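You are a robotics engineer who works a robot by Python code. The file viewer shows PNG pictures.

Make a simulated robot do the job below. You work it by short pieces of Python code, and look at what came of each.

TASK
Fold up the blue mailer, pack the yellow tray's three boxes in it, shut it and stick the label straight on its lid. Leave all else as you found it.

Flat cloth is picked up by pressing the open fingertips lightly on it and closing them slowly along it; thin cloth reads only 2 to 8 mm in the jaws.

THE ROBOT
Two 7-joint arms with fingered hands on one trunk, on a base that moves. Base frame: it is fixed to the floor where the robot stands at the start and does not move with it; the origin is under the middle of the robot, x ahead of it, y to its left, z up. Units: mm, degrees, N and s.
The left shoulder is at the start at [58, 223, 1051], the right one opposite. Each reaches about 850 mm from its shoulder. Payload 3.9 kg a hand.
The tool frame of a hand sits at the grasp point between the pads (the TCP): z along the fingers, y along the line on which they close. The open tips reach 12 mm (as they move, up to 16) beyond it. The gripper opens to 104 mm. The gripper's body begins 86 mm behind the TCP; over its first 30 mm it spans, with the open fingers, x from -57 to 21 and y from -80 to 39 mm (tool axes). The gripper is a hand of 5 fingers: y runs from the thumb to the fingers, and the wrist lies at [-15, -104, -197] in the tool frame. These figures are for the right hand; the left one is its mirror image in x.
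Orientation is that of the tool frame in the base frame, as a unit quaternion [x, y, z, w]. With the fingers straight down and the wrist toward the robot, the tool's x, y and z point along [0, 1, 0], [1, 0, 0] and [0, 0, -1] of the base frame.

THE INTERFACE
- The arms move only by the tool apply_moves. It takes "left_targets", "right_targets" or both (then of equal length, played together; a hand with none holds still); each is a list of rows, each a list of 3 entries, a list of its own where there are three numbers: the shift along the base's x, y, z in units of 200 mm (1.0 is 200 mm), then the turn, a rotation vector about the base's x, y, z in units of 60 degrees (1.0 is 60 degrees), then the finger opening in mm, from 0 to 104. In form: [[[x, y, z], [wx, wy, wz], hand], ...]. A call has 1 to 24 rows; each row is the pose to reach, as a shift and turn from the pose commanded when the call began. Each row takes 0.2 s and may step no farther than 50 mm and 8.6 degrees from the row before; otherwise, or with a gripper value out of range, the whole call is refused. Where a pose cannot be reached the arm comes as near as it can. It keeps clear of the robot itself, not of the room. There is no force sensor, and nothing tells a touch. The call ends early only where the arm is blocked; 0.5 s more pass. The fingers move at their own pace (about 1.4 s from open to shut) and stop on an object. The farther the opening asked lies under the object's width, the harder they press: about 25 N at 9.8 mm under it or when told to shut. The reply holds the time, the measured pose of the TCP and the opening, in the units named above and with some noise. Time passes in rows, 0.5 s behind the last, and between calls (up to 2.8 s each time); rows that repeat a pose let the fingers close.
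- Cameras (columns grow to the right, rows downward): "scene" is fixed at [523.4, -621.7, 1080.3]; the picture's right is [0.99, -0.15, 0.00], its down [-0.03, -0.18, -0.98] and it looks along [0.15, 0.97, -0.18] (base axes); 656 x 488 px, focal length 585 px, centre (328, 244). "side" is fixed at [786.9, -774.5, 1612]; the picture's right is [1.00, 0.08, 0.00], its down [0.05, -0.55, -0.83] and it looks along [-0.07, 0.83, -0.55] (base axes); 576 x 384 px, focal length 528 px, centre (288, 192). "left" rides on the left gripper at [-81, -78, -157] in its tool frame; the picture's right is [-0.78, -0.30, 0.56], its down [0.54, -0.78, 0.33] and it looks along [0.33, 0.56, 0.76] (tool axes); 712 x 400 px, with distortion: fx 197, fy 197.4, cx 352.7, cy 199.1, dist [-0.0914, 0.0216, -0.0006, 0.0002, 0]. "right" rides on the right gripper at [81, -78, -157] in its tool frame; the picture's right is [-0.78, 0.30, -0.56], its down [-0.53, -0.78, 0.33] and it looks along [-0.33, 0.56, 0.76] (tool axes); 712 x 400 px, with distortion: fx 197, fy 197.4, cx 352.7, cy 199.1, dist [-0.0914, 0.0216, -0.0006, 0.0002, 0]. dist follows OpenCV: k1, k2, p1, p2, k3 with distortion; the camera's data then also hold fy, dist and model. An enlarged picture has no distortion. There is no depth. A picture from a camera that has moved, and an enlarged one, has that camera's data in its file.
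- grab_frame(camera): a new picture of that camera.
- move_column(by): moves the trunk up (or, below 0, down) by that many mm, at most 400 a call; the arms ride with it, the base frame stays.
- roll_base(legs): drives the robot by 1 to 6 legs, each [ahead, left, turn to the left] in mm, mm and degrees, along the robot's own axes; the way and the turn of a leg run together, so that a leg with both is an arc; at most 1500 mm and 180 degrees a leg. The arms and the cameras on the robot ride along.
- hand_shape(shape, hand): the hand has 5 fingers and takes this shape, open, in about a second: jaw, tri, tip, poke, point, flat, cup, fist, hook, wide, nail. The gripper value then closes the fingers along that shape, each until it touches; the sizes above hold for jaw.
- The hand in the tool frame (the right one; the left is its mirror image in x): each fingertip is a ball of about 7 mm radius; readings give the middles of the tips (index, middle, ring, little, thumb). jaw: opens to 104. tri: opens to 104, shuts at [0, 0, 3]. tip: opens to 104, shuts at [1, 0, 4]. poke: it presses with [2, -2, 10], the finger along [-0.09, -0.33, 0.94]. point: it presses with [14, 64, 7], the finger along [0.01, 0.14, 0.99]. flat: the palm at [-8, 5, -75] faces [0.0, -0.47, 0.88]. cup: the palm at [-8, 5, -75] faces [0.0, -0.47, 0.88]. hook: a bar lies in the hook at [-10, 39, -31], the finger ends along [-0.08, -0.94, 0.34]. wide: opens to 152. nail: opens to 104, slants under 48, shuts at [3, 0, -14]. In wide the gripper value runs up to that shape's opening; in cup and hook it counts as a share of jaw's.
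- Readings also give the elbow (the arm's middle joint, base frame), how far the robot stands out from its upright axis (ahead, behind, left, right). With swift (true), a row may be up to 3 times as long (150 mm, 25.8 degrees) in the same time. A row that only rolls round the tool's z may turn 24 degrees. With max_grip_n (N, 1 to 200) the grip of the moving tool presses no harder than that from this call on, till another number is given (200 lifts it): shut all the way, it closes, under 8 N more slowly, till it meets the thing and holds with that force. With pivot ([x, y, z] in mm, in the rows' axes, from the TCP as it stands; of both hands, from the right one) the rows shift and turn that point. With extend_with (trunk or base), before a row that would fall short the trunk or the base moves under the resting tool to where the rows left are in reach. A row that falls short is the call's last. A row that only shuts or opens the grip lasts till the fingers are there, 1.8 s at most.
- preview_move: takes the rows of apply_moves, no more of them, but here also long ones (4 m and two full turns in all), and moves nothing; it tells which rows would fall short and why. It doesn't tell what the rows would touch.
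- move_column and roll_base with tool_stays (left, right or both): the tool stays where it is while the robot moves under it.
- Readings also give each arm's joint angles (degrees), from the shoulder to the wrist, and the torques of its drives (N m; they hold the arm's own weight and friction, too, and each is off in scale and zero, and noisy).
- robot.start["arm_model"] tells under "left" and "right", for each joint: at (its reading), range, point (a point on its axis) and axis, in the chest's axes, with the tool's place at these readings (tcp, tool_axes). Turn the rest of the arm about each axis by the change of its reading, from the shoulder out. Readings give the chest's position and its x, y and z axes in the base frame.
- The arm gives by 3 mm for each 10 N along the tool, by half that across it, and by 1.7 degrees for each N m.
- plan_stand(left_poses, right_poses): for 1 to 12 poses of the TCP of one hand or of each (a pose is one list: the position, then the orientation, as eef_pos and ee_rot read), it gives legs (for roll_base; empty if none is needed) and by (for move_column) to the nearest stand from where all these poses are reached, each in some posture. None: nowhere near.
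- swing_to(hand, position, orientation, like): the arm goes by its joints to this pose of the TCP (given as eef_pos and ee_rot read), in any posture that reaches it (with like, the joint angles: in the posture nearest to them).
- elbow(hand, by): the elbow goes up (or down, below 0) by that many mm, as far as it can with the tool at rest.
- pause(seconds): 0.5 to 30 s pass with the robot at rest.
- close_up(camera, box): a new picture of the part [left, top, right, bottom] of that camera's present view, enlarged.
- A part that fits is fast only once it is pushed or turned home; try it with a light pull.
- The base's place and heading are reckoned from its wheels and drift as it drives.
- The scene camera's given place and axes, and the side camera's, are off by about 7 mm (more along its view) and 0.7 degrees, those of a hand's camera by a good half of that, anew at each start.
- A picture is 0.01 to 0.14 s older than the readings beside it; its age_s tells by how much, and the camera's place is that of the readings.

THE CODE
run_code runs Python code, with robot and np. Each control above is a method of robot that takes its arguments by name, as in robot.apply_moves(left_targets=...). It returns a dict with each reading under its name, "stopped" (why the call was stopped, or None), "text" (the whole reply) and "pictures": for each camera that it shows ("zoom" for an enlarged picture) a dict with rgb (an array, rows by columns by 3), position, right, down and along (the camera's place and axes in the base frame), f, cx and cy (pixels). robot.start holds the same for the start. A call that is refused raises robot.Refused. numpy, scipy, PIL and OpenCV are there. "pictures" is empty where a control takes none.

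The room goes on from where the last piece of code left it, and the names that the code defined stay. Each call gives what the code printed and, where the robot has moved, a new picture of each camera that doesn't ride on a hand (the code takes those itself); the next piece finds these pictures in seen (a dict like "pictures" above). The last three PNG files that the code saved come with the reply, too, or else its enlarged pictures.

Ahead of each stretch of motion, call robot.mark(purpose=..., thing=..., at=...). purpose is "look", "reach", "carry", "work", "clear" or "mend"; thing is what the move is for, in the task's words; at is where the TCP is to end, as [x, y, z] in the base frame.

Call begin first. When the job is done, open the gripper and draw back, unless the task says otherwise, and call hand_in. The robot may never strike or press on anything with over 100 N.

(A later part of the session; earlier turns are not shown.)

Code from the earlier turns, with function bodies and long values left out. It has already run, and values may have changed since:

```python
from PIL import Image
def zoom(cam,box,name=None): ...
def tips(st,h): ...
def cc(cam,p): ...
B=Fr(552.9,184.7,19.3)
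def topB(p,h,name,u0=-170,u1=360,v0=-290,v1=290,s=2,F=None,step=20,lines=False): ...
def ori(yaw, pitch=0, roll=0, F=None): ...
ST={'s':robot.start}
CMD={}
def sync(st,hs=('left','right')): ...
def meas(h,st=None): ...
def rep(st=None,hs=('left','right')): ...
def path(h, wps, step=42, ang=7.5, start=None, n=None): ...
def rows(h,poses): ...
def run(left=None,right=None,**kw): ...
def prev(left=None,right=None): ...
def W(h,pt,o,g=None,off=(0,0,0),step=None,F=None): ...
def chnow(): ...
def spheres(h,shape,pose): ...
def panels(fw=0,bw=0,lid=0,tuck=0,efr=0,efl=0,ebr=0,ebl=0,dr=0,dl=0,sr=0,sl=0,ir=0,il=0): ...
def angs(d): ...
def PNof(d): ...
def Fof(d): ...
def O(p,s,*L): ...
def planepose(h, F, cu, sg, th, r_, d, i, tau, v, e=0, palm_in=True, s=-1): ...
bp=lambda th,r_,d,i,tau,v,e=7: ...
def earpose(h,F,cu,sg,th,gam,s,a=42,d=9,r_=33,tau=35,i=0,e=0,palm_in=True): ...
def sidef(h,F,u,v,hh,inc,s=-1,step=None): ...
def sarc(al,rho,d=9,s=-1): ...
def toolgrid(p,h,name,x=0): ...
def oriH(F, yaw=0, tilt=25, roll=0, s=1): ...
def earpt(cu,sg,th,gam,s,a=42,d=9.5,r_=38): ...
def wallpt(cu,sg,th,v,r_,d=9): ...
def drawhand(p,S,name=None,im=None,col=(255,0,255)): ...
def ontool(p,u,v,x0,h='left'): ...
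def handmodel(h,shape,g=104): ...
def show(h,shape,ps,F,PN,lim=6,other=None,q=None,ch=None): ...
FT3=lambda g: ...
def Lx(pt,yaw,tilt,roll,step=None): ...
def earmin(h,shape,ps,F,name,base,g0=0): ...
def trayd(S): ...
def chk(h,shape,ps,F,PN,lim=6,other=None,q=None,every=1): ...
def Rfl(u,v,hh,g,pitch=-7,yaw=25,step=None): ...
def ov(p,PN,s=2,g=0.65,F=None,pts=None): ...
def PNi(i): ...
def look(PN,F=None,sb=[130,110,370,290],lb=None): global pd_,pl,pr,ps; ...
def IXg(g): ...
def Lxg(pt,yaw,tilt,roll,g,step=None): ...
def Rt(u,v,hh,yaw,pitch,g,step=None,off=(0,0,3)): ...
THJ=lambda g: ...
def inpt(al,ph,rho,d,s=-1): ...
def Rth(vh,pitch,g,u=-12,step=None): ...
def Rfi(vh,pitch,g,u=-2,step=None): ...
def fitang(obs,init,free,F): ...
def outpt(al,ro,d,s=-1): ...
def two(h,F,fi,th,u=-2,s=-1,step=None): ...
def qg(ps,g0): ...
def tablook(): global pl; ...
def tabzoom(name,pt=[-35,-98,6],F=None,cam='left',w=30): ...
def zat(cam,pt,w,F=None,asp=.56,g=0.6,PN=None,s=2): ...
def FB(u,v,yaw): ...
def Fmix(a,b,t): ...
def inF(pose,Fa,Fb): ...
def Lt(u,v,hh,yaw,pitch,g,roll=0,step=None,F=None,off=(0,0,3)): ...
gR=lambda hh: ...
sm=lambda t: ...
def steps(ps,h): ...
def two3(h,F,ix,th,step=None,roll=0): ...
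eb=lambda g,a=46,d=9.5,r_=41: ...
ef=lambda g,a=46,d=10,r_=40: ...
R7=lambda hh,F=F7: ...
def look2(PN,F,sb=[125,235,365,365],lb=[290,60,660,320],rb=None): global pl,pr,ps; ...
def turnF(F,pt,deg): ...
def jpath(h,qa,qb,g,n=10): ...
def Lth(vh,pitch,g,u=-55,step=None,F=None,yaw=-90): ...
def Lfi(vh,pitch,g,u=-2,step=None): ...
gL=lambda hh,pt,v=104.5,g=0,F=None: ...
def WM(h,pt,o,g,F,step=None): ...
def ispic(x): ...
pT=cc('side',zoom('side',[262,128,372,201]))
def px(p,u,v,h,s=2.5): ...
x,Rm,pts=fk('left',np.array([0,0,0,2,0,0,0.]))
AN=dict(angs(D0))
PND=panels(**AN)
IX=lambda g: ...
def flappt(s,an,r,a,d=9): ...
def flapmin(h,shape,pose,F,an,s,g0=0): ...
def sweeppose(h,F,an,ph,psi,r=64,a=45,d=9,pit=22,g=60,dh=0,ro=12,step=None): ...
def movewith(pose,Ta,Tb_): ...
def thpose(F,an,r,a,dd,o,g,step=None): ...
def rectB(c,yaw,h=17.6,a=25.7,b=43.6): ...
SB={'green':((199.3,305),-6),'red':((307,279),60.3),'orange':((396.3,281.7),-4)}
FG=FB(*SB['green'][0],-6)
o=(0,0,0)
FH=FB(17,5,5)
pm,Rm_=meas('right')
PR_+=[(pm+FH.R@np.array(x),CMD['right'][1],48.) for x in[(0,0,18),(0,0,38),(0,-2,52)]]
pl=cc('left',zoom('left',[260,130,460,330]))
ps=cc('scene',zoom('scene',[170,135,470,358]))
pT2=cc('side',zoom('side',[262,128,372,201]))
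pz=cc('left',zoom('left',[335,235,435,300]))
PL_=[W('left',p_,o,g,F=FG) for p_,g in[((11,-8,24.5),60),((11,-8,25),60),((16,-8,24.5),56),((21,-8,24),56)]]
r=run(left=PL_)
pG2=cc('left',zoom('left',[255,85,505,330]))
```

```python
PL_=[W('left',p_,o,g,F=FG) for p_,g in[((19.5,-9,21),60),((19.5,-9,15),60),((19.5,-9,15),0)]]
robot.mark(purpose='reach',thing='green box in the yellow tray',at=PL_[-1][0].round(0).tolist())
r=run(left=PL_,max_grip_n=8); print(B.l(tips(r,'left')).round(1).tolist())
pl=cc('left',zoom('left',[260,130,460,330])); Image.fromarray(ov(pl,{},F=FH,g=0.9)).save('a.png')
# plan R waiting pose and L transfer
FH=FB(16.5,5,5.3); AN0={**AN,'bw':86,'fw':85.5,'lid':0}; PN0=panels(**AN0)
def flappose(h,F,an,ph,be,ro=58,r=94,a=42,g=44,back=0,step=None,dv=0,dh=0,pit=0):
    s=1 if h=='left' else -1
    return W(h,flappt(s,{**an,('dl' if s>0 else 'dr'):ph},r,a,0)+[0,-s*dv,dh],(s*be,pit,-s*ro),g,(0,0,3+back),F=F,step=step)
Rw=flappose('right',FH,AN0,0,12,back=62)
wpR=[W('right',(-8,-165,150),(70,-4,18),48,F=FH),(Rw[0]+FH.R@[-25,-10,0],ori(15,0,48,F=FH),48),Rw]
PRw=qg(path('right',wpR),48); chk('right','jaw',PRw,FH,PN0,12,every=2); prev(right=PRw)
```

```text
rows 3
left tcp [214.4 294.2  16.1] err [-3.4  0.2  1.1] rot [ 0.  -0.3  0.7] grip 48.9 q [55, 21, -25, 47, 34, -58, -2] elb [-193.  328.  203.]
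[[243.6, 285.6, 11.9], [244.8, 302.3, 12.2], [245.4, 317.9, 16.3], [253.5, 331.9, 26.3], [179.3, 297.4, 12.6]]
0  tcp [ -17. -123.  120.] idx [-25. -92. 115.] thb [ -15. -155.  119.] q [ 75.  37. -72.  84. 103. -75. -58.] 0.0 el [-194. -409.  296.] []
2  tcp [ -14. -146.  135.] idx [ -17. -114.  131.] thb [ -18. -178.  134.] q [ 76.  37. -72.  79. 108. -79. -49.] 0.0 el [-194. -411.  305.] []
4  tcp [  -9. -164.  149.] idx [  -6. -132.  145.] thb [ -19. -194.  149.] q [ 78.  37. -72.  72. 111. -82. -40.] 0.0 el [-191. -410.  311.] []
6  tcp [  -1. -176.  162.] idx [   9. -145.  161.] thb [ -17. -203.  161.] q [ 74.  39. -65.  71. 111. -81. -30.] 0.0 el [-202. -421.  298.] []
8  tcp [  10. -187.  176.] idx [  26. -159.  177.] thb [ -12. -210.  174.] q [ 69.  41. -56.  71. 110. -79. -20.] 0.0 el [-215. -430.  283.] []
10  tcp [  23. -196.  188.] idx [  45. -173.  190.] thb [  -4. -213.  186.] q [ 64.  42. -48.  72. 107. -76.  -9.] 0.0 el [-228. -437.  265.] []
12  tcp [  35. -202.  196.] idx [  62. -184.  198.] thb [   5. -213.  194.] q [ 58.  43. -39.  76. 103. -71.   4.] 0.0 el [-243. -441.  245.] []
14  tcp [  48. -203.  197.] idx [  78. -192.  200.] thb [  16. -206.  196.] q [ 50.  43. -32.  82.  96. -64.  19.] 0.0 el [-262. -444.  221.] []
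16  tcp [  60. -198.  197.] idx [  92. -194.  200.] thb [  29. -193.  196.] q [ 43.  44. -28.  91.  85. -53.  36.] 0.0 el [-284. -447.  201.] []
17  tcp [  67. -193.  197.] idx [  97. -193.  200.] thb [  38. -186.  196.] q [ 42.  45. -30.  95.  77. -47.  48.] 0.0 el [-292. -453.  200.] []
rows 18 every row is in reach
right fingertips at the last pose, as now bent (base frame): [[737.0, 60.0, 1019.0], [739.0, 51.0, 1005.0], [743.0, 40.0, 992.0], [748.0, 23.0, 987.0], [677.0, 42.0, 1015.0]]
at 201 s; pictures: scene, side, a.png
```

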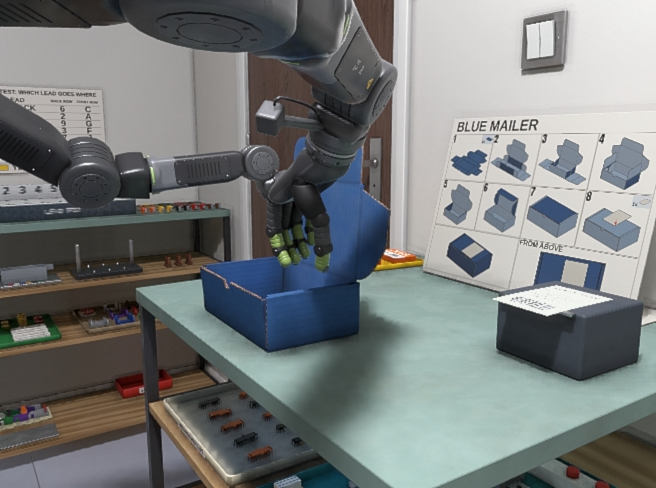

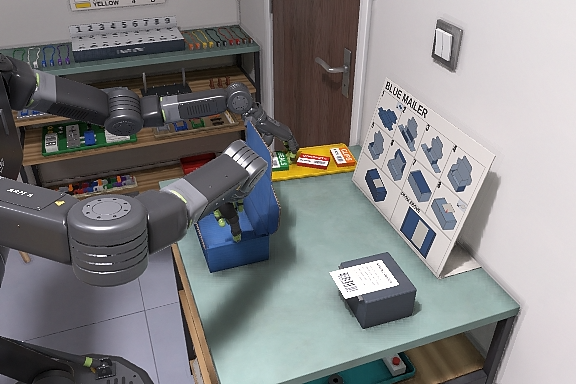

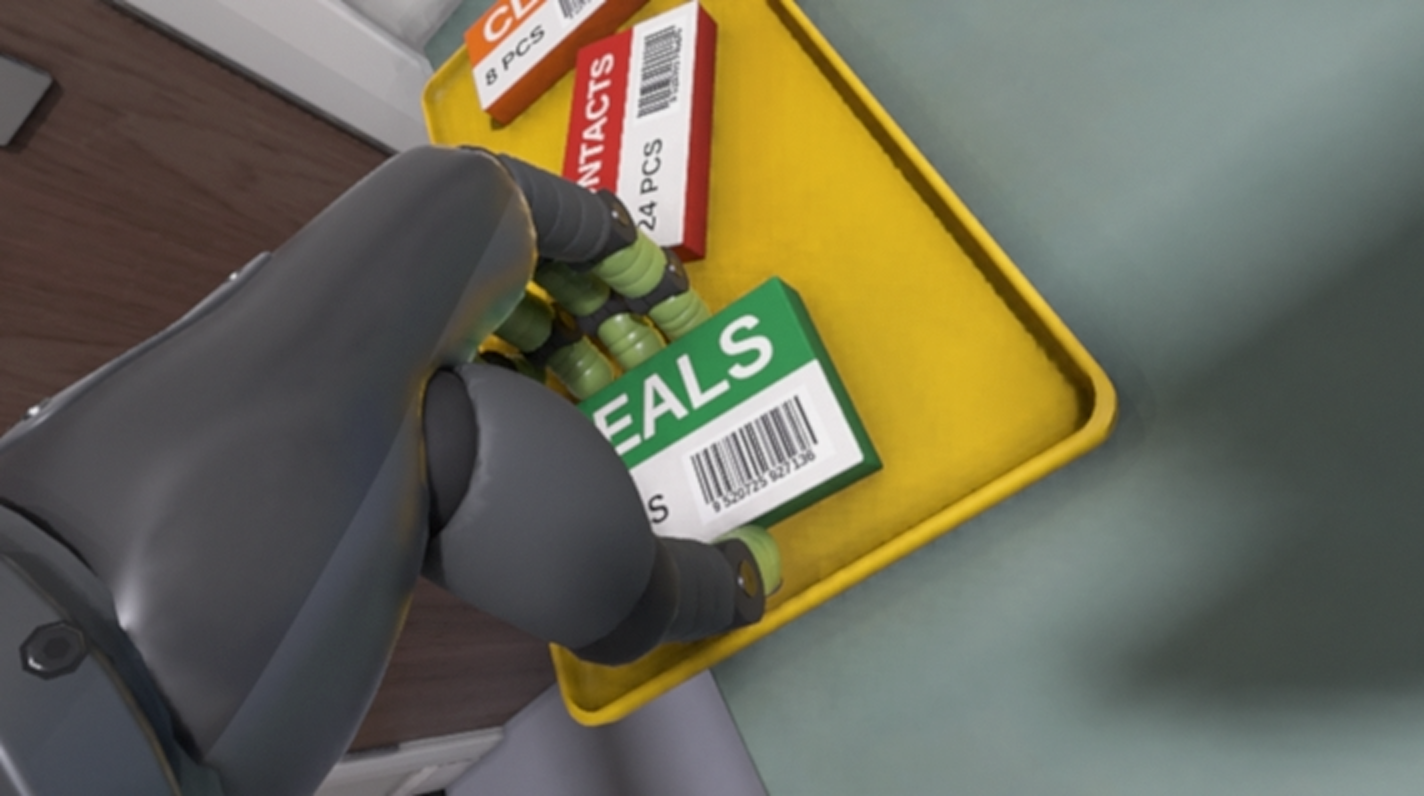

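```python
h='left'
def carrypath(start_pt,yaw0,n=None,extra=[]):
    wp=extra+[W(h,(60,262,98),(1,0,0),0),W(h,(-14,175,104),(0,0,0),0,F=FH),W(h,(-10,85,103),(0,0,0),0,F=FH),W(h,(-1,2,96),(0,0,0),0,F=FH),W(h,(1,-8,72),(0,0,0),0,F=FH,step=28)]
    return path(h,wp,step=36,n=n)
PLc=carrypath(None,-6,n=18,extra=[W(h,(215,294,40),(-6,0,0),0,step=16),W(h,(170,292,78),(-4,0,0),0)])
PLv=[(p_[0],p_[1],52.) for p_ in PLc]
chk(h,'wide',PLv,FH,PN0,12,other=lambda i:spheres('right','jaw',PRw[min(i,len(PRw)-1)])); print(steps(PLc,h)); prev(left=PLc,right=PRw)
```

```text
0 TRAY -8 tcp [226. 269.  27.] idx [258. 257.  24.] thb [193. 276.  25.] q [ 62.  27. -46.  46.  49. -54.   4.] 0.0 el [-186.  353.  234.] []
1 TRAY 6 tcp [223. 269.  43.] idx [255. 257.  39.] thb [190. 276.  41.] q [ 65.  30. -56.  50.  55. -53.   9.] 0.0 el [-187.  370.  253.] []
2  tcp [202. 271.  65.] idx [234. 259.  61.] thb [169. 277.  63.] q [ 66.  37. -60.  61.  55. -56.  18.] 0.0 el [-202.  400.  262.] []
3  tcp [173. 272.  80.] idx [206. 260.  76.] thb [140. 277.  78.] q [ 66.  43. -64.  73.  55. -58.  26.] 0.0 el [-220.  428.  271.] []
4  tcp [144. 270.  87.] idx [177. 259.  84.] thb [110. 274.  85.] q [ 66.  47. -66.  83.  53. -60.  34.] 0.0 el [-236.  448.  279.] []
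5  tcp [112. 265.  93.] idx [145. 255.  89.] thb [ 78. 268.  91.] q [ 67.  52. -69.  92.  51. -63.  42.] 0.0 el [-252.  465.  286.] []
6  tcp [ 82. 257.  96.] idx [115. 248.  93.] thb [ 48. 260.  94.] q [ 67.  55. -71. 100.  49. -65.  49.] 0.0 el [-264.  476.  292.] []
7  tcp [ 56. 247.  99.] idx [ 89. 239.  95.] thb [ 22. 249.  97.] q [ 68.  57. -73. 107.  47. -68.  56.] 0.0 el [-270.  482.  297.] []
8  tcp [ 27. 229. 101.] idx [ 60. 222.  98.] thb [ -7. 231.  99.] q [ 70.  57. -76. 114.  45. -71.  64.] 0.0 el [-270.  484.  303.] []
9  tcp [  2. 207. 103.] idx [ 35. 200. 100.] thb [-32. 207. 101.] q [ 72.  56. -81. 119.  43. -76.  71.] 0.0 el [-261.  479.  308.] []
10  tcp [-13. 181. 104.] idx [ 21. 175. 100.] thb [-47. 181. 102.] q [ 76.  52. -85. 121.  42. -79.  79.] 0.0 el [-243.  466.  315.] []
11  tcp [-15. 153. 104.] idx [ 19. 147. 100.] thb [-49. 153. 102.] q [ 79.  47. -89. 120.  42. -81.  83.] 0.0 el [-220.  446.  320.] []
12  tcp [-13. 122. 104.] idx [ 21. 116. 100.] thb [-47. 122. 102.] q [ 82.  41. -92. 118.  42. -82.  87.] 0.0 el [-197.  420.  326.] []
13  tcp [-10.  90. 103.] idx [23. 84. 99.] thb [-44.  90. 101.] q [ 84.  35. -94. 115.  43. -83.  90.] 0.0 el [-177.  392.  332.] []
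14  tcp [ -8.  57. 102.] idx [26. 51. 99.] thb [-42.  57. 100.] q [ 86.  29. -96. 111.  45. -83.  93.] 0.0 el [-159.  361.  338.] []
15  tcp [ -4.  22. 100.] idx [30. 16. 96.] thb [-38.  22.  98.] q [ 86.  23. -97. 106.  45. -84.  94.] 0.0 el [-145.  328.  340.] []
16  tcp [-1.  1. 95.] idx [33. -5. 92.] thb [-35.   1.  93.] q [ 86.  19. -97. 102.  45. -84.  94.] 0.0 el [-139.  307.  336.] []
17  tcp [ 1. -8. 72.] idx [ 35. -14.  68.] thb [-33.  -8.  70.] q [ 81.  17. -96.  99.  41. -84.  93.] 0.0 el [-141.  298.  310.] []
(np.float64(34.51793719653995), np.float64(1.3211414344666017))
rows 18 every row is in reach
left fingertips at the last pose, as now bent (base frame): [[598.0, 196.0, 888.0], [591.0, 212.0, 888.0], [583.0, 226.0, 892.0], [583.0, 241.0, 902.0], [537.0, 174.0, 889.0]]
right fingertips at the last pose, as now bent (base frame): [[737.0, 60.0, 1019.0], [739.0, 51.0, 1005.0], [743.0, 40.0, 992.0], [748.0, 23.0, 987.0], [677.0, 42.0, 1015.0]]
at 201 s; pictures: scene, side
```

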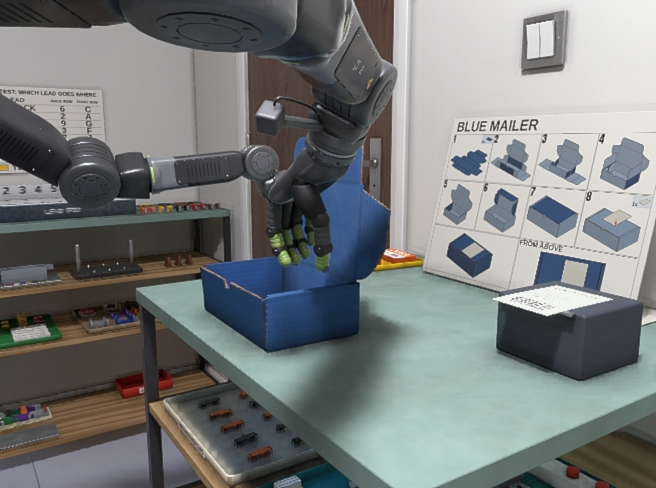

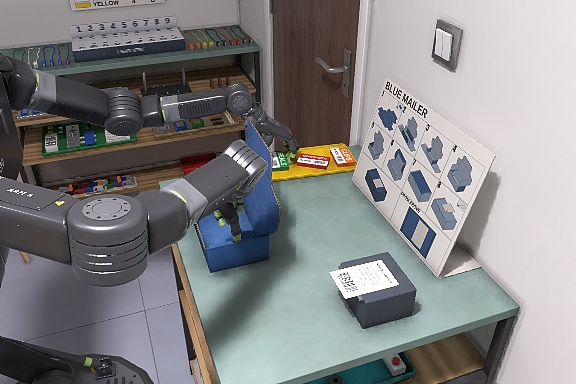

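```python
robot.mark(purpose='carry',thing='green box into the blue mailer',at=FH.w([1,-8,16]).round(0).tolist())
r=run(left=PLc,right=PRw); print(FH.l(tips(r,'left')).round(1).tolist())
ps=cc('scene',zoom('scene',[170,135,470,358])); Image.fromarray(ov(ps,PN0,F=FH,g=0.65)).save('a.png')
pl=cc('left',zoom('left',[230,60,560,340])); Image.fromarray(ov(pl,PN0,F=FH,g=0.7)).save('b.png')
pr=cc('right',robot.grab_frame(camera='right')['pictures']['right']); Image.fromarray(ov(pr,PN0,F=FH,g=0.7)).save('c.png')
```

```text
rows 18
left tcp [15.2 -2.  71. ] err [-3.1  0.8 -1. ] rot [ 0.1 -0.3  0.7] grip 46.3 q [46, 8, -54, 101, 9, -101, 61] elb [-215.  252.  147.]
right tcp [ 102.5 -180.5  198.1] err [1.6 0.9 1. ] rot [-0.   0.4  0.1] grip 44.6 q [99, 58, -115, 95, 132, -9, 28] elb [-273. -492.  388.]
[[27.6, -13.2, 66.8], [27.4, 4.4, 67.1], [27.5, 21.0, 71.0], [41.3, 35.4, 83.2], [-35.3, -7.3, 67.8]]
at 206 s; pictures: scene, side, a.png, b.png, c.png
```

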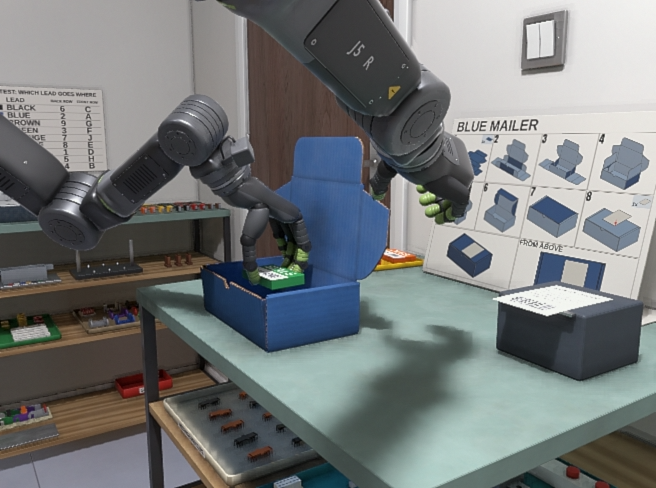

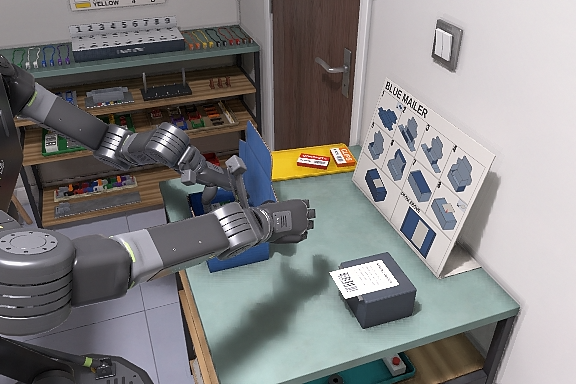

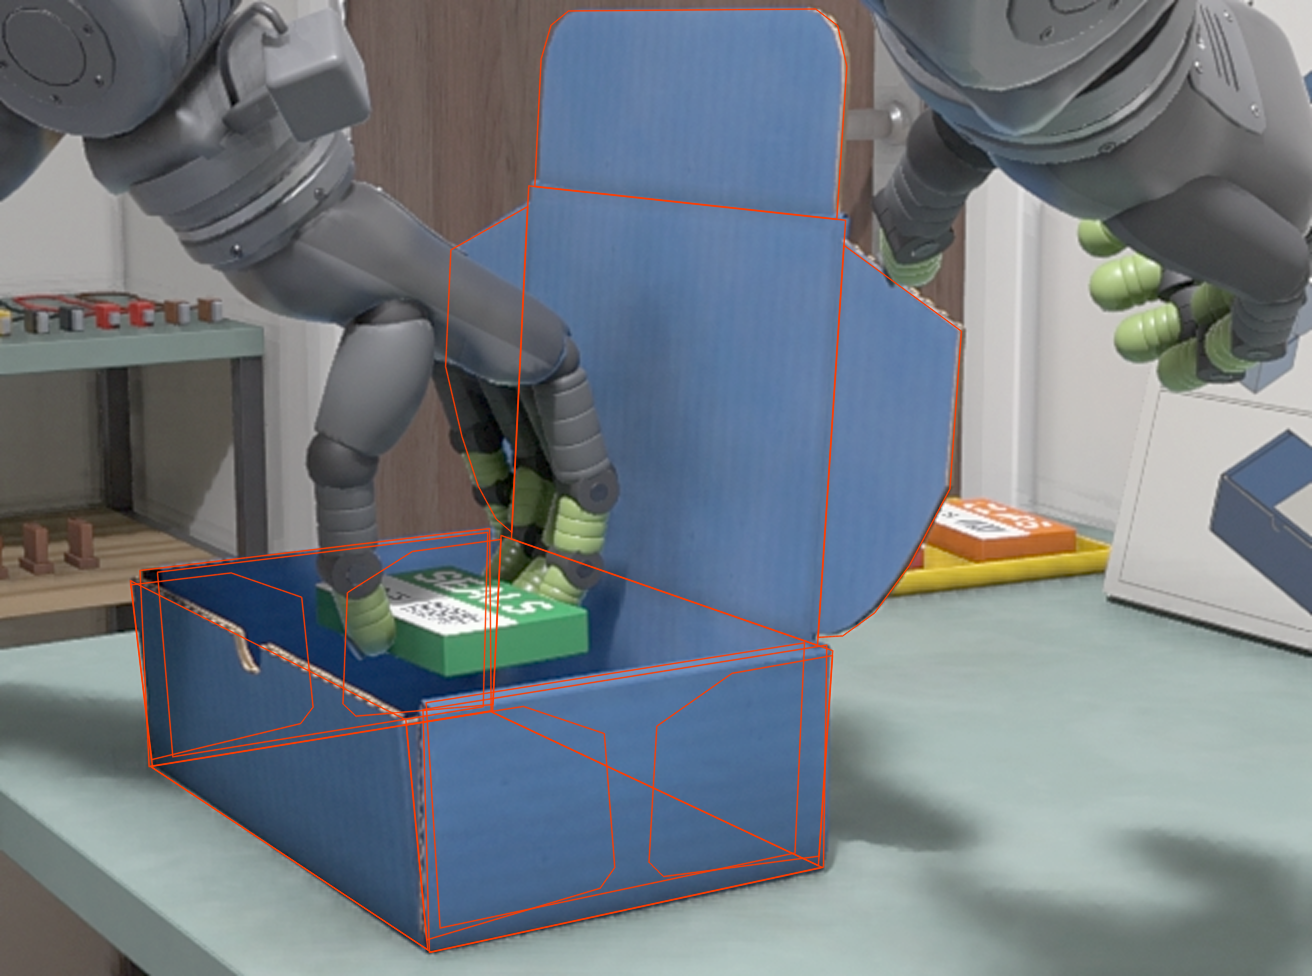

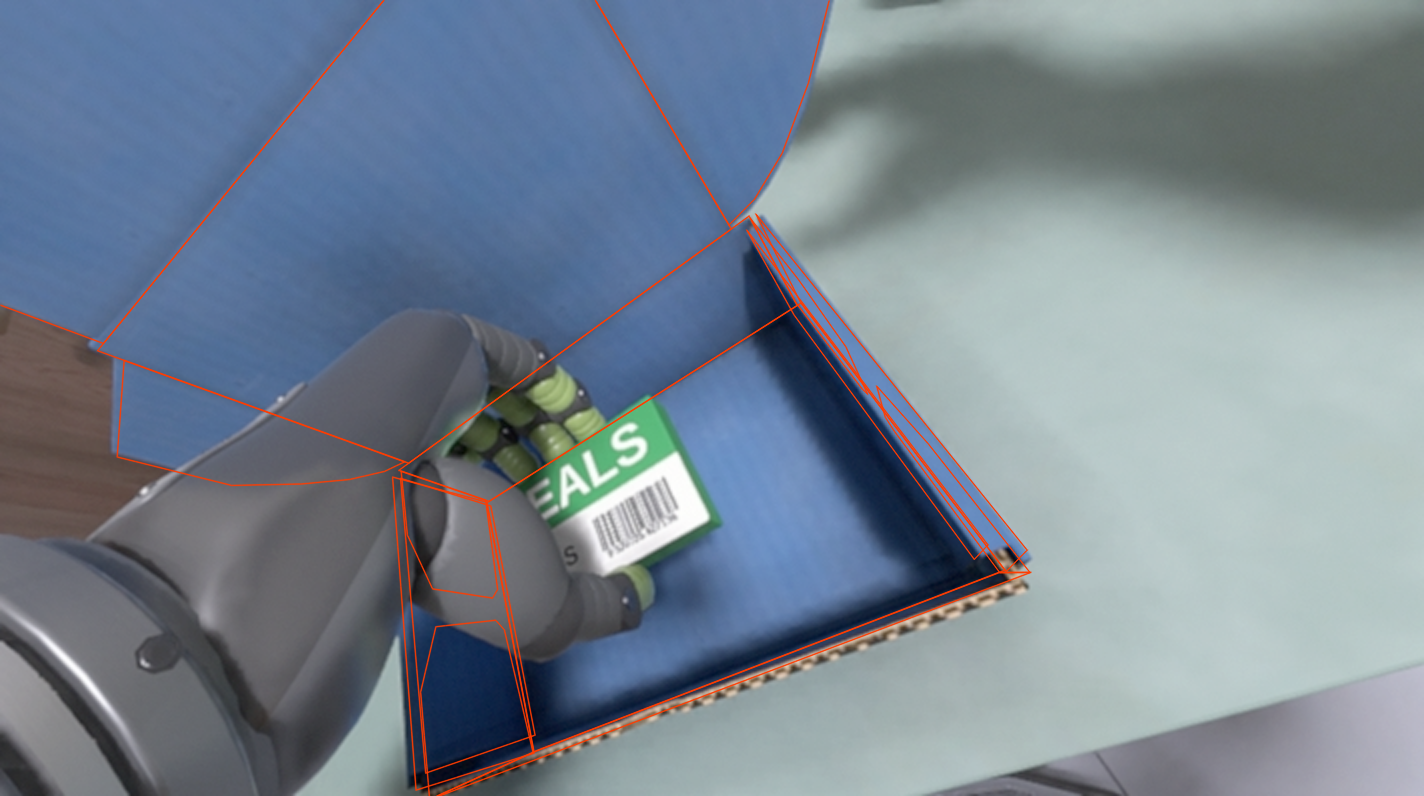

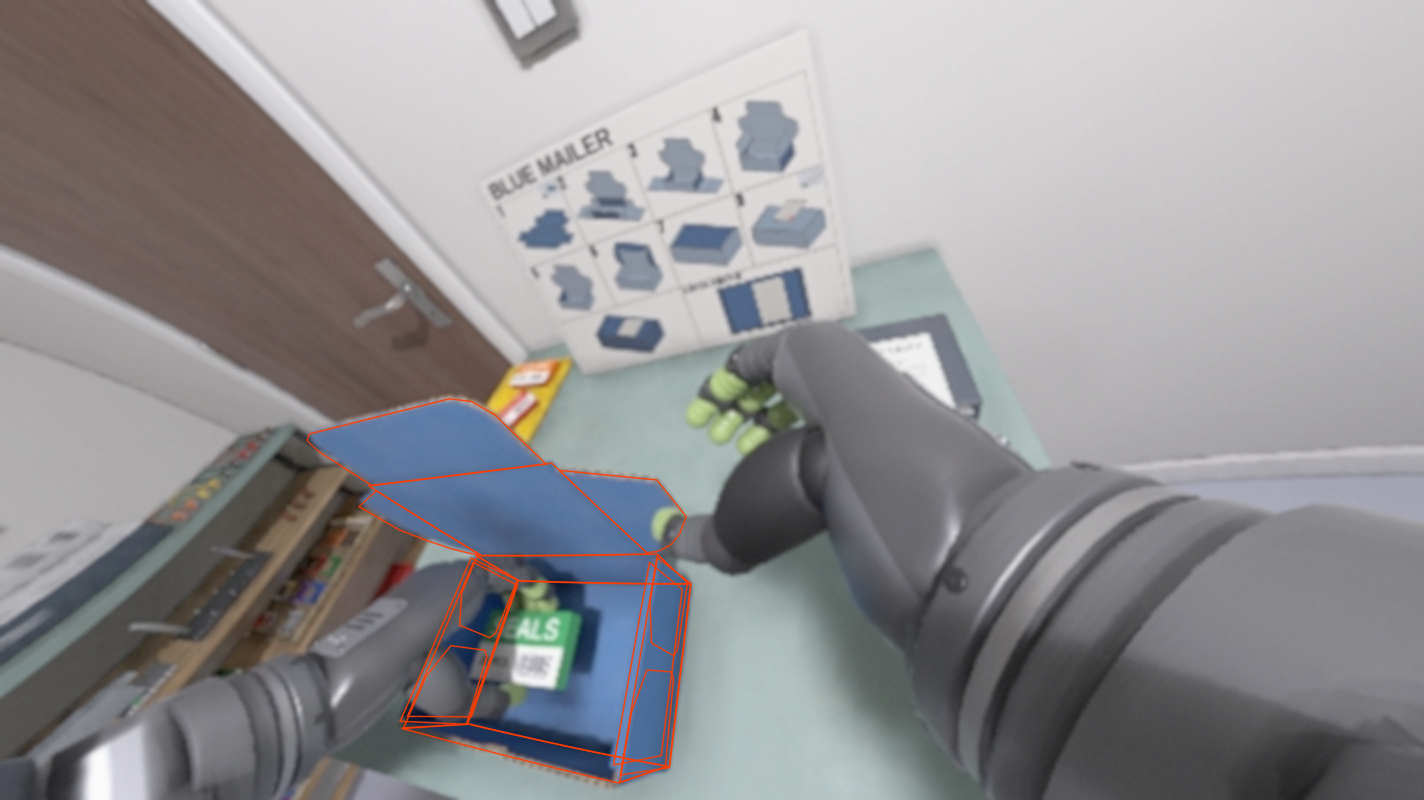

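```python
h='left'
PP=[W(h,p_,(0,0,0),g,F=FH) for p_,g in[((4,-7,48),0),((5,-7,26),0),((5,-7,16),0),((5,-7,13.5),0),((5,-7,13.5),61)]]
r=run(left=PP); print(FH.l(tips(r,'left')).round(1).tolist())
pl=cc('left',zoom('left',[230,60,560,340])); Image.fromarray(ov(pl,{},F=FH,g=0.7)).save('a.png')
pr=cc('right',zoom('right',[180,240,400,399])); Image.fromarray(ov(pr,{},F=FH,g=0.7)).save('b.png')
```

```text
rows 5
left tcp [20.3 -0.3 14.2] err [-1.8  1.2  0.7] rot [-0.  -0.3  0.7] grip 62.9 q [43, 10, -57, 95, 6, -92, 62] elb [-229.  260.  130.]
[[39.8, -11.3, 9.6], [41.0, 5.9, 10.0], [40.8, 22.3, 14.0], [44.0, 38.0, 26.5], [-37.5, -6.1, 11.0]]
at 208 s; pictures: scene, side, a.png, b.png
```

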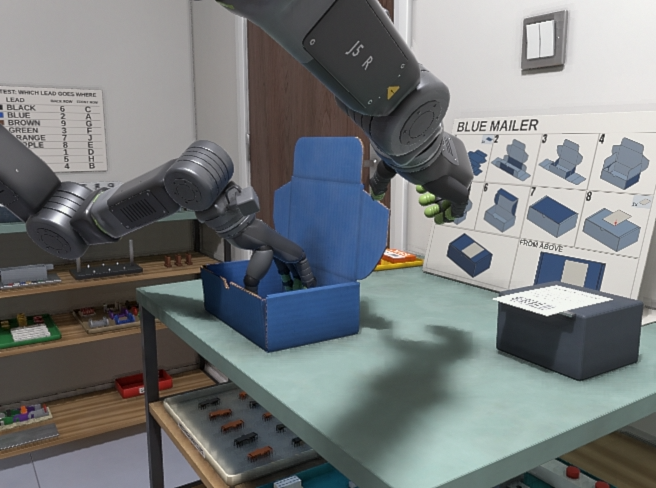

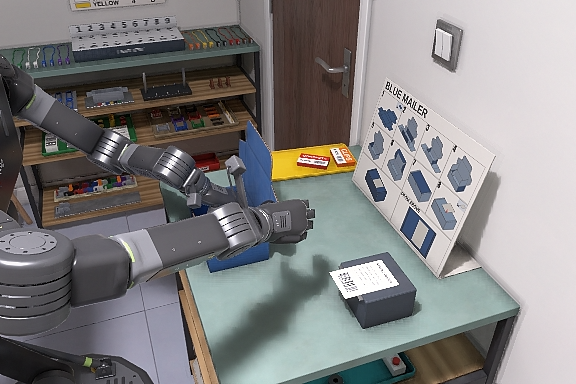

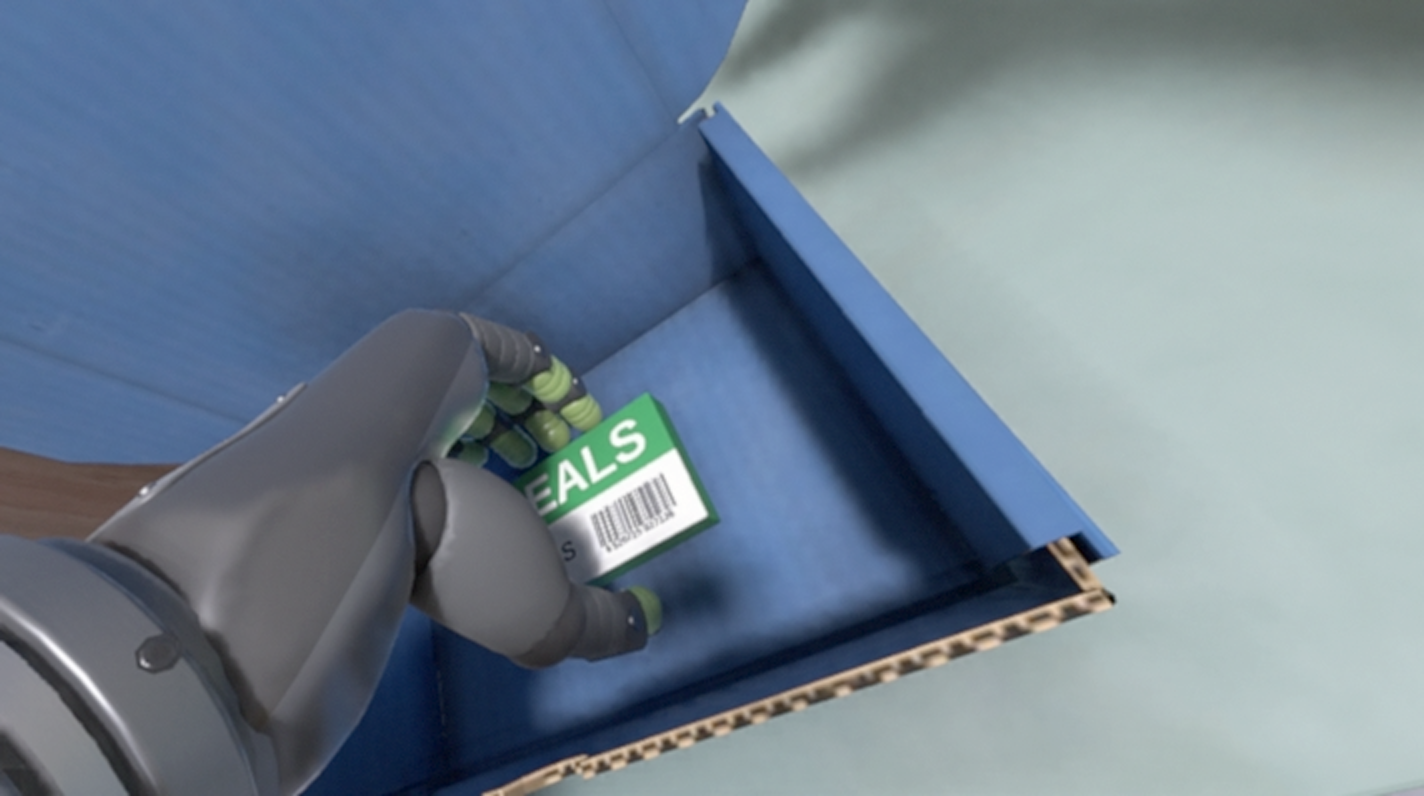

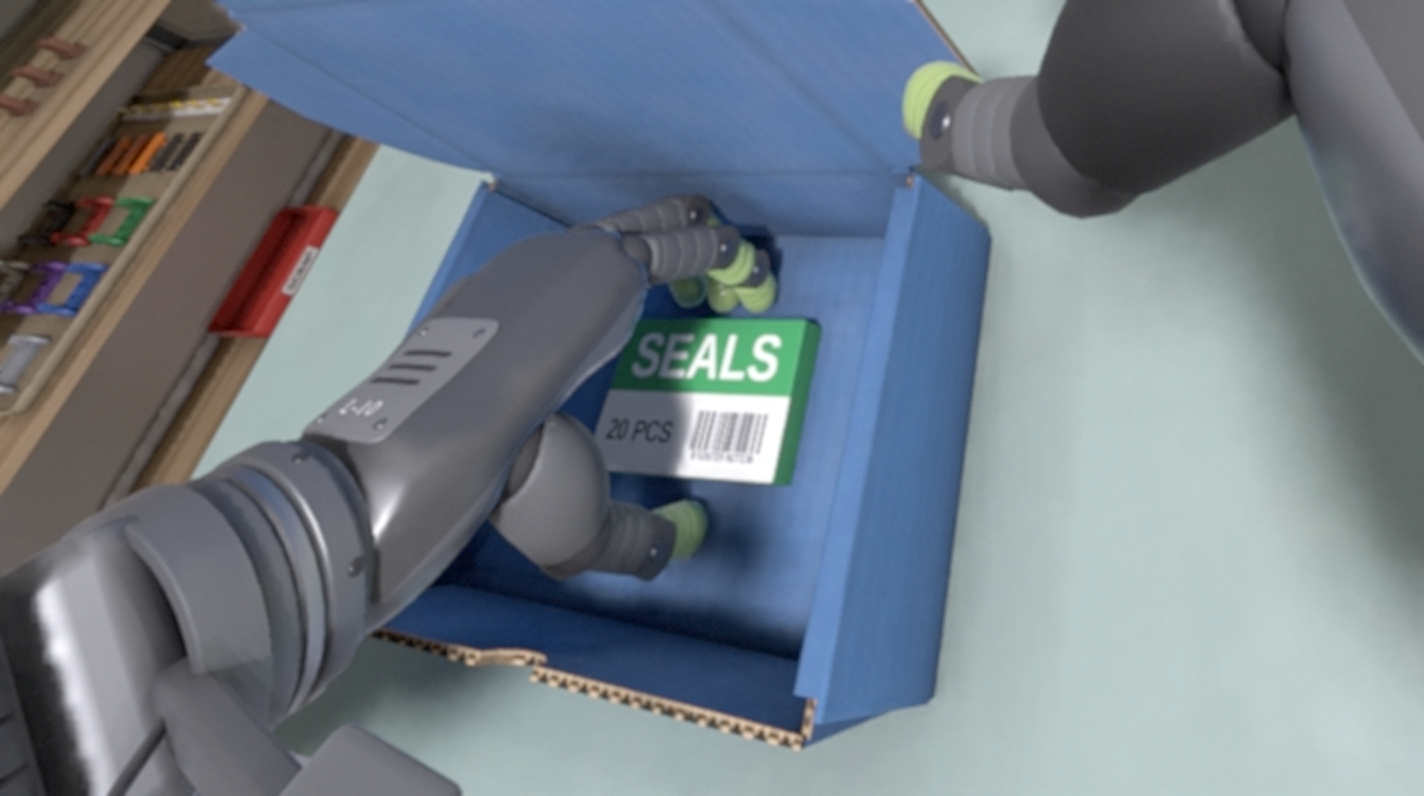

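```python
h='left'
def exitpath(h0,extra,g=61):
    wp=[W(h,(2,-7,h0+22),(0,0,0),g,F=FH,step=22),W(h,(-3,-3,84),(0,0,0),g,F=FH),W(h,(-9,40,106),(0,0,0),g,F=FH),W(h,(-14,120,108),(0,0,0),g,F=FH),W(h,(-12,195,106),(2,0,0),g,F=FH)]+extra
    return qg(path(h,wp,step=44),g)
PX=exitpath(14,[W(h,(70,272,98),(16,0,-3),64),W(h,(170,284,86),(34,0,-6),70),W(h,(252,276,72),(48,0,-8),74)])
chk(h,'wide',PX,FH,PN0,10,other=spheres('right','jaw',(*CMD['right'],44))); print(steps(PX,h))
pv=robot.preview_move(left_targets=rows('left',PX))['text']; print(pv)
if 'every row' in pv:
    robot.mark(purpose='reach',thing='red box in the yellow tray',at=B.w([322,276,15]).round(0).tolist())
    r=run(left=PX)
    ps=cc('scene',zoom('scene',[170,135,470,358])); Image.fromarray(ov(ps,PN0,F=FH,g=0.65)).save('a.png')
    pG=cc('left',robot.grab_frame(camera='left')['pictures']['left']); Image.fromarray(ov(pG,{},F=FH,g=0.8)).save('b.png')
```

```text
0  tcp [ 2. -7. 33.] idx [ 40. -13.  29.] thb [-36.  -7.  31.] q [ 59.  16. -76.  96.  23. -89.  78.] 0.1 el [-181.  290.  205.] ['index-back:8', 'index-lid:8', 'middle-back:8', 'middle-lid:8', 'ring-back:9', 'ring-lid:8']
1  tcp [-1. -5. 72.] idx [ 37. -11.  68.] thb [-40.  -5.  70.] q [ 81.  18. -95. 100.  41. -84.  93.] 0.0 el [-143.  301.  310.] []
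2  tcp [-6. 16. 99.] idx [32. 10. 96.] thb [-45.  16.  97.] q [ 86.  22. -97. 105.  45. -84.  95.] 0.0 el [-145.  321.  340.] []
3  tcp [-11.  57. 107.] idx [ 27.  51. 103.] thb [-49.  57. 105.] q [ 86.  29. -96. 111.  45. -83.  93.] 0.0 el [-161.  361.  343.] []
4  tcp [-13.  97. 108.] idx [ 25.  91. 104.] thb [-52.  97. 106.] q [ 84.  37. -94. 116.  44. -83.  89.] 0.0 el [-183.  399.  336.] []
5  tcp [-14. 138. 108.] idx [ 24. 132. 104.] thb [-52. 138. 106.] q [ 81.  44. -91. 119.  43. -82.  85.] 0.0 el [-210.  433.  328.] []
6  tcp [-13. 179. 107.] idx [ 25. 174. 103.] thb [-52. 178. 105.] q [ 77.  52. -87. 121.  42. -80.  81.] 0.0 el [-240.  462.  320.] []
7  tcp [ -5. 213. 105.] idx [ 34. 209. 102.] thb [-43. 210. 103.] q [ 74.  56. -82. 120.  42. -78.  77.] 0.0 el [-264.  480.  314.] []
8  tcp [ 29. 242. 102.] idx [ 67. 240.  99.] thb [-10. 237. 100.] q [ 71.  58. -78. 114.  43. -74.  73.] 0.0 el [-272.  484.  309.] []
9  tcp [ 69. 259.  99.] idx [108. 260.  96.] thb [ 32. 253.  97.] q [ 70.  55. -76. 104.  44. -72.  70.] 0.0 el [-263.  476.  303.] []
10  tcp [105. 264.  95.] idx [146. 269.  92.] thb [ 66. 252.  93.] q [ 71.  51. -76.  95.  44. -71.  72.] 0.0 el [-244.  460.  299.] []
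11  tcp [143. 265.  91.] idx [183. 275.  88.] thb [106. 249.  89.] q [ 72.  45. -75.  85.  43. -72.  74.] 0.0 el [-221.  436.  295.] []
12  tcp [182. 263.  86.] idx [222. 279.  83.] thb [145. 242.  84.] q [ 73.  38. -74.  73.  41. -71.  76.] 0.0 el [-196.  404.  290.] []
13  tcp [221. 258.  79.] idx [259. 277.  77.] thb [186. 232.  77.] q [ 73.  29. -71.  57.  38. -71.  76.] 0.0 el [-171.  359.  284.] []
14  tcp [260. 248.  72.] idx [296. 273.  70.] thb [227. 217.  70.] q [ 75.  16. -66.  33.  33. -66.  74.] 0.0 el [-145.  288.  289.] []
(np.float64(44.60992463837225), np.float64(6.8197266751867165))
every row is in reach
left fingertips at the last pose, as now bent (base frame): [[717.0, 561.0, 889.0], [701.0, 568.0, 887.0], [686.0, 575.0, 889.0], [671.0, 584.0, 898.0], [682.0, 492.0, 889.0]]
rows 15
left tcp [249.  276.5  71.8] err [-3.   0.5 -0.2] rot [ 0.4 -0.2  0.8] grip 74.8 q [67, 12, -37, 38, 8, -72, 67] elb [-153.  276.  253.]
at 212 s; pictures: scene, side, a.png, b.png
```

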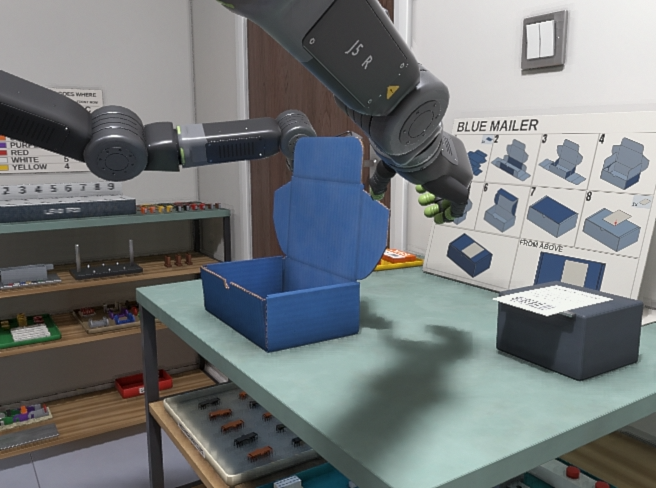

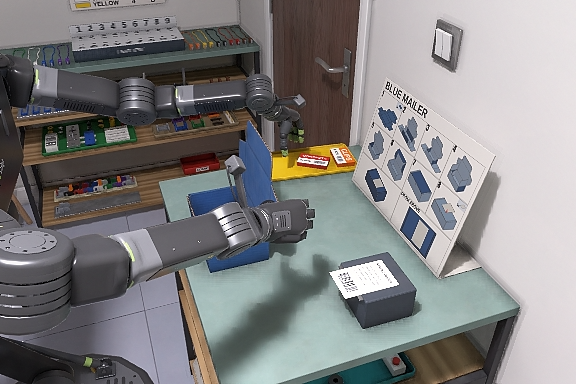

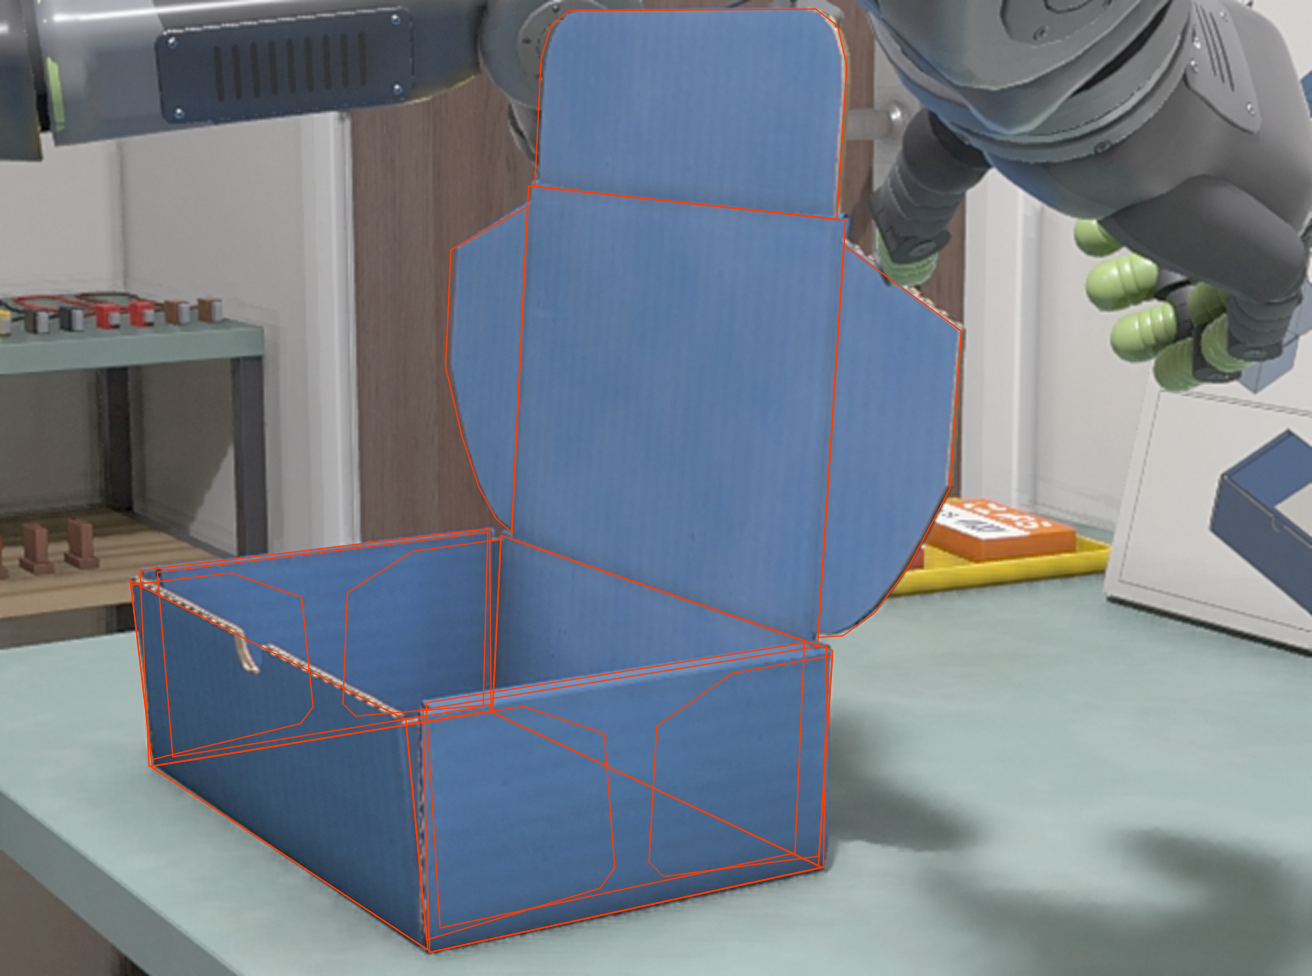

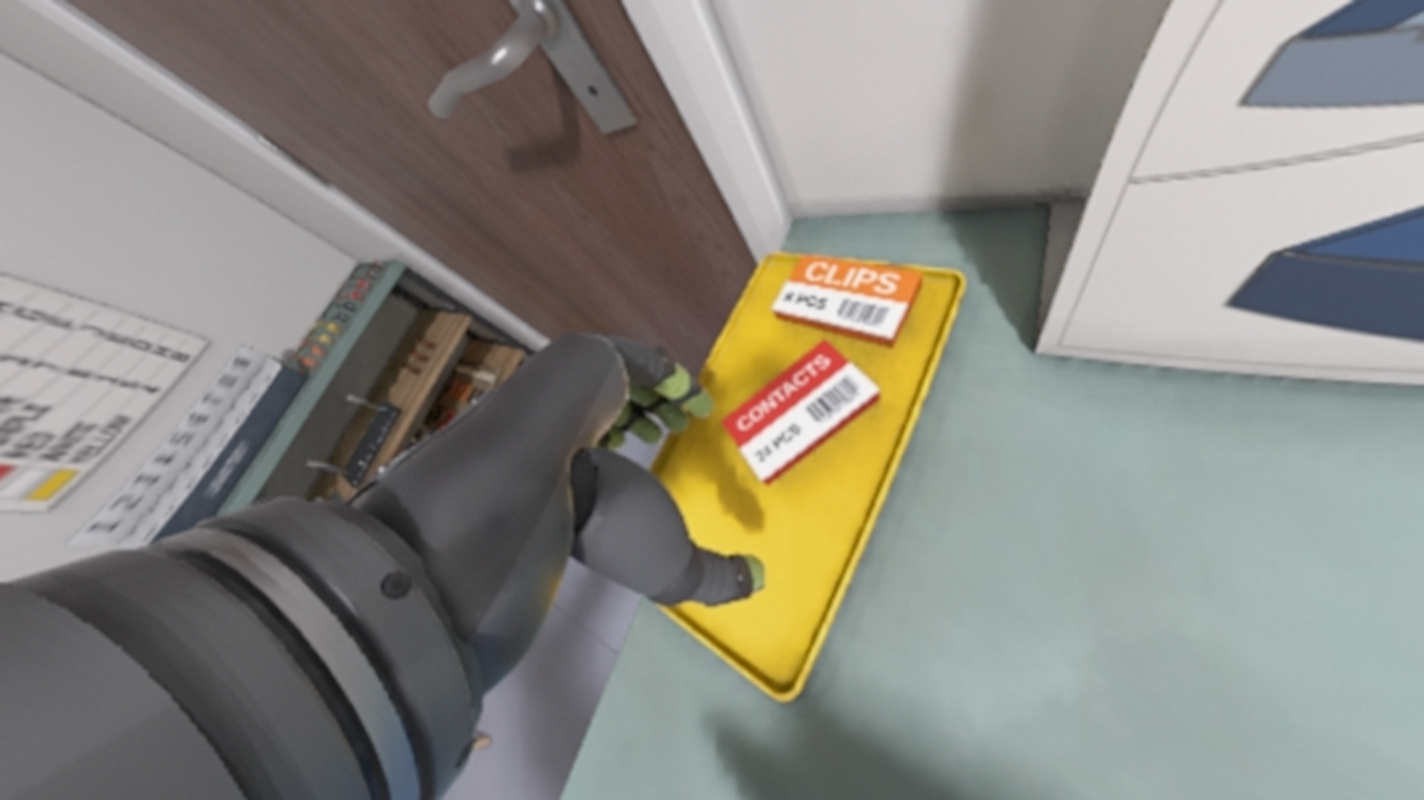

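```python
robot.mark(purpose='reach',thing='red box in the yellow tray',at=B.w([322,276,15]).round(0).tolist())
r=robot.elbow(hand='left',by=95); ST['s']=r; sync(r,['left']); rep(r)
if B.l(r['left_elbow'])[2]>320:
    r=robot.move_column(by=-300,tool_stays='both'); ST['s']=r; print(r['text'][-900:]); rep(r); sync(r)
    p_,Rc=chnow(); print('shoulder',B.l(p_+Rc@pts[1]))
```

```text
left tcp [250.2 273.6  71.8] err [0. 0. 0.] rot [0. 0. 0.] grip 74.8 q [89, 17, -113, 38, 69, -57, 88] elb [-136.  303.  348.]
right tcp [ 100.8 -180.7  196.3] err [-0.1  0.8 -0.8] rot [-0.   0.4  0.1] grip 44.6 q [99, 58, -115, 95, 132, -9, 28] elb [-267. -495.  387.]
.9, 4.3], [28.1, 44.2, 0.3], [42.7, 45.0, -13.1], [-0.3, -43.6, 3.3]]
left_joint angles: [153.4, 35.0, -99.2, 73.0, 75.9, -96.8, 82.9]
left_joint torques: [16.22, -2.22, 4.95, -1.65, -0.58, 0.35, 0.08]
left_elbow: [340.8, 526.0, 989.4]
right_eef_pos: [706.7, 48.6, 1018.3]
right_ee_rot: [0.547, 0.682, 0.305, -0.378]
right_grip_width: 44.6
right_shape: jaw
right_fingertips: [[6.0, 28.8, 4.0], [-10.5, 28.1, 3.7], [-28.1, 29.5, 1.5], [-43.2, 30.8, -12.3], [0.0, -30.2, 3.0]]
right_joint angles: [170.0, 64.5, -99.8, 103.3, 117.6, -53.7, 72.8]
right_joint torques: [10.06, -6.49, 6.74, -3.34, -0.01, 1.05, -0.07]
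right_elbow: [511.4, -373.4, 955.3]
trunk travel left (down, up): [-5.0, 386.0]
robot x, y, heading: [106.8, 26.5, 18.9]
stands out: [768.0, 464.0, 467.0, 581.0]
chest position: [217.2, 65.4, 853.4]
chest axes: [[0.82, 0.2813, -0.4985], [-0.3242, 0.946, 0.0005], [0.4717, 0.1612, 0.8669]]
left tcp [248.4 275.7  73.5] err [-1.8  2.1  1.7] rot [-0.   0.2  0.1] grip 74.8 q [153, 35, -99, 73, 76, -97, 83] elb [-87. 392. 169.]
right tcp [ 100.2 -179.3  198.3] err [-0.7  2.1  1.2] rot [ 0.1 -0.2 -0.1] grip 44.6 q [170, 64, -100, 103, 118, -54, 73] elb [-224. -513.  135.]
shoulder [-321.   219.3   15. ]
at 219 s; pictures: scene, side
```

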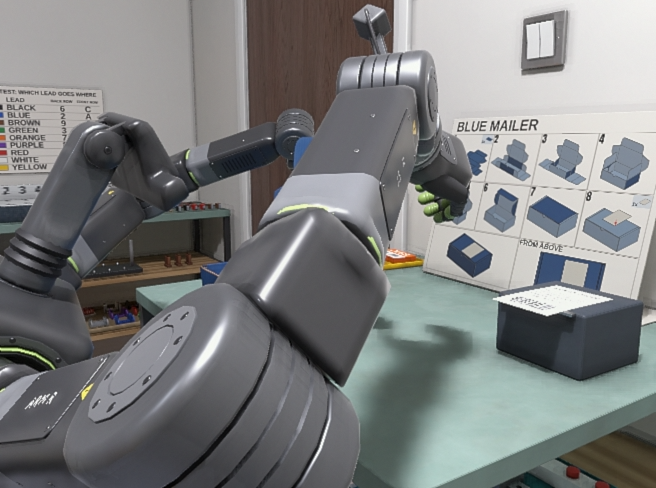

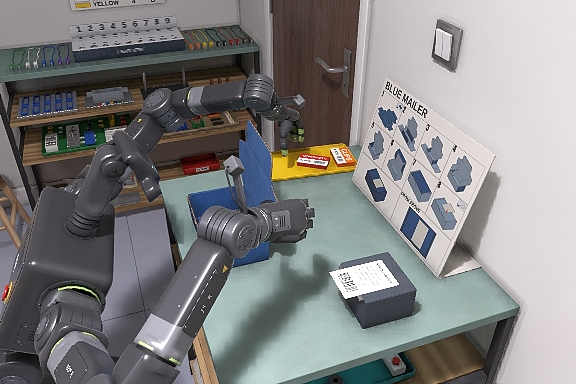

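```python
h='left'
pG=cc('left',zoom('left',[320,110,500,360])); tb=topB(pG,17.6,'a.png',u0=150,u1=460,v0=195,v1=385,s=4)
pT3=cc('side',zoom('side',[262,128,372,201])); Image.fromarray(ov(pT3,{},F=B,g=0.9,s=2.5)).save('b.png')
gp=W(h,(324,274,16),(52,0,-8),70)
t1=path(h,[W(h,(310,275,50),(51,0,-8),72),gp],step=30)
print(robot.preview_move(left_targets=rows('left',t1))['text'].split('\n')[0])
t2=path(h,[W(h,(290,278,60),(45,0,-8),0),W(h,(170,284,86),(30,0,-8),0),W(h,(60,262,98),(12,0,-8),0),W(h,(-14,175,104),(0,0,-8),0,F=FH),W(h,(-10,85,103),(0,0,-8),0,F=FH),W(h,(1,-5,90),(0,0,-8),0,F=FH),W(h,(3,-7,32),(0,0,-8),0,F=FH)],start=t1[-1],step=45)
print(len(t1),len(t2),robot.preview_move(left_targets=rows('left',(t1+t2)[:24]))['text'].split('\n')[0])
for g,pit in((104,5),(116,4),(128,3)):
    tipz={104:(59,3),116:(65,0),128:(71,-3)}[g]
    w=W(h,(447,283,21.5),(-4,pit,0),g,(-11,tipz[0],tipz[1])); print(g,B.l(w[0]).round(0),robot.preview_move(left_targets=rows('left',[w]))['text'].split('\n')[0])
```

```text
every row is in reach
4 18 every row is in reach
104 [387. 276.  19.] every row is in reach
116 [382. 277.  17.] every row is in reach
128 [376. 277.  15.] every row is in reach
at 219 s; pictures: scene, side, a.png, b.png
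```

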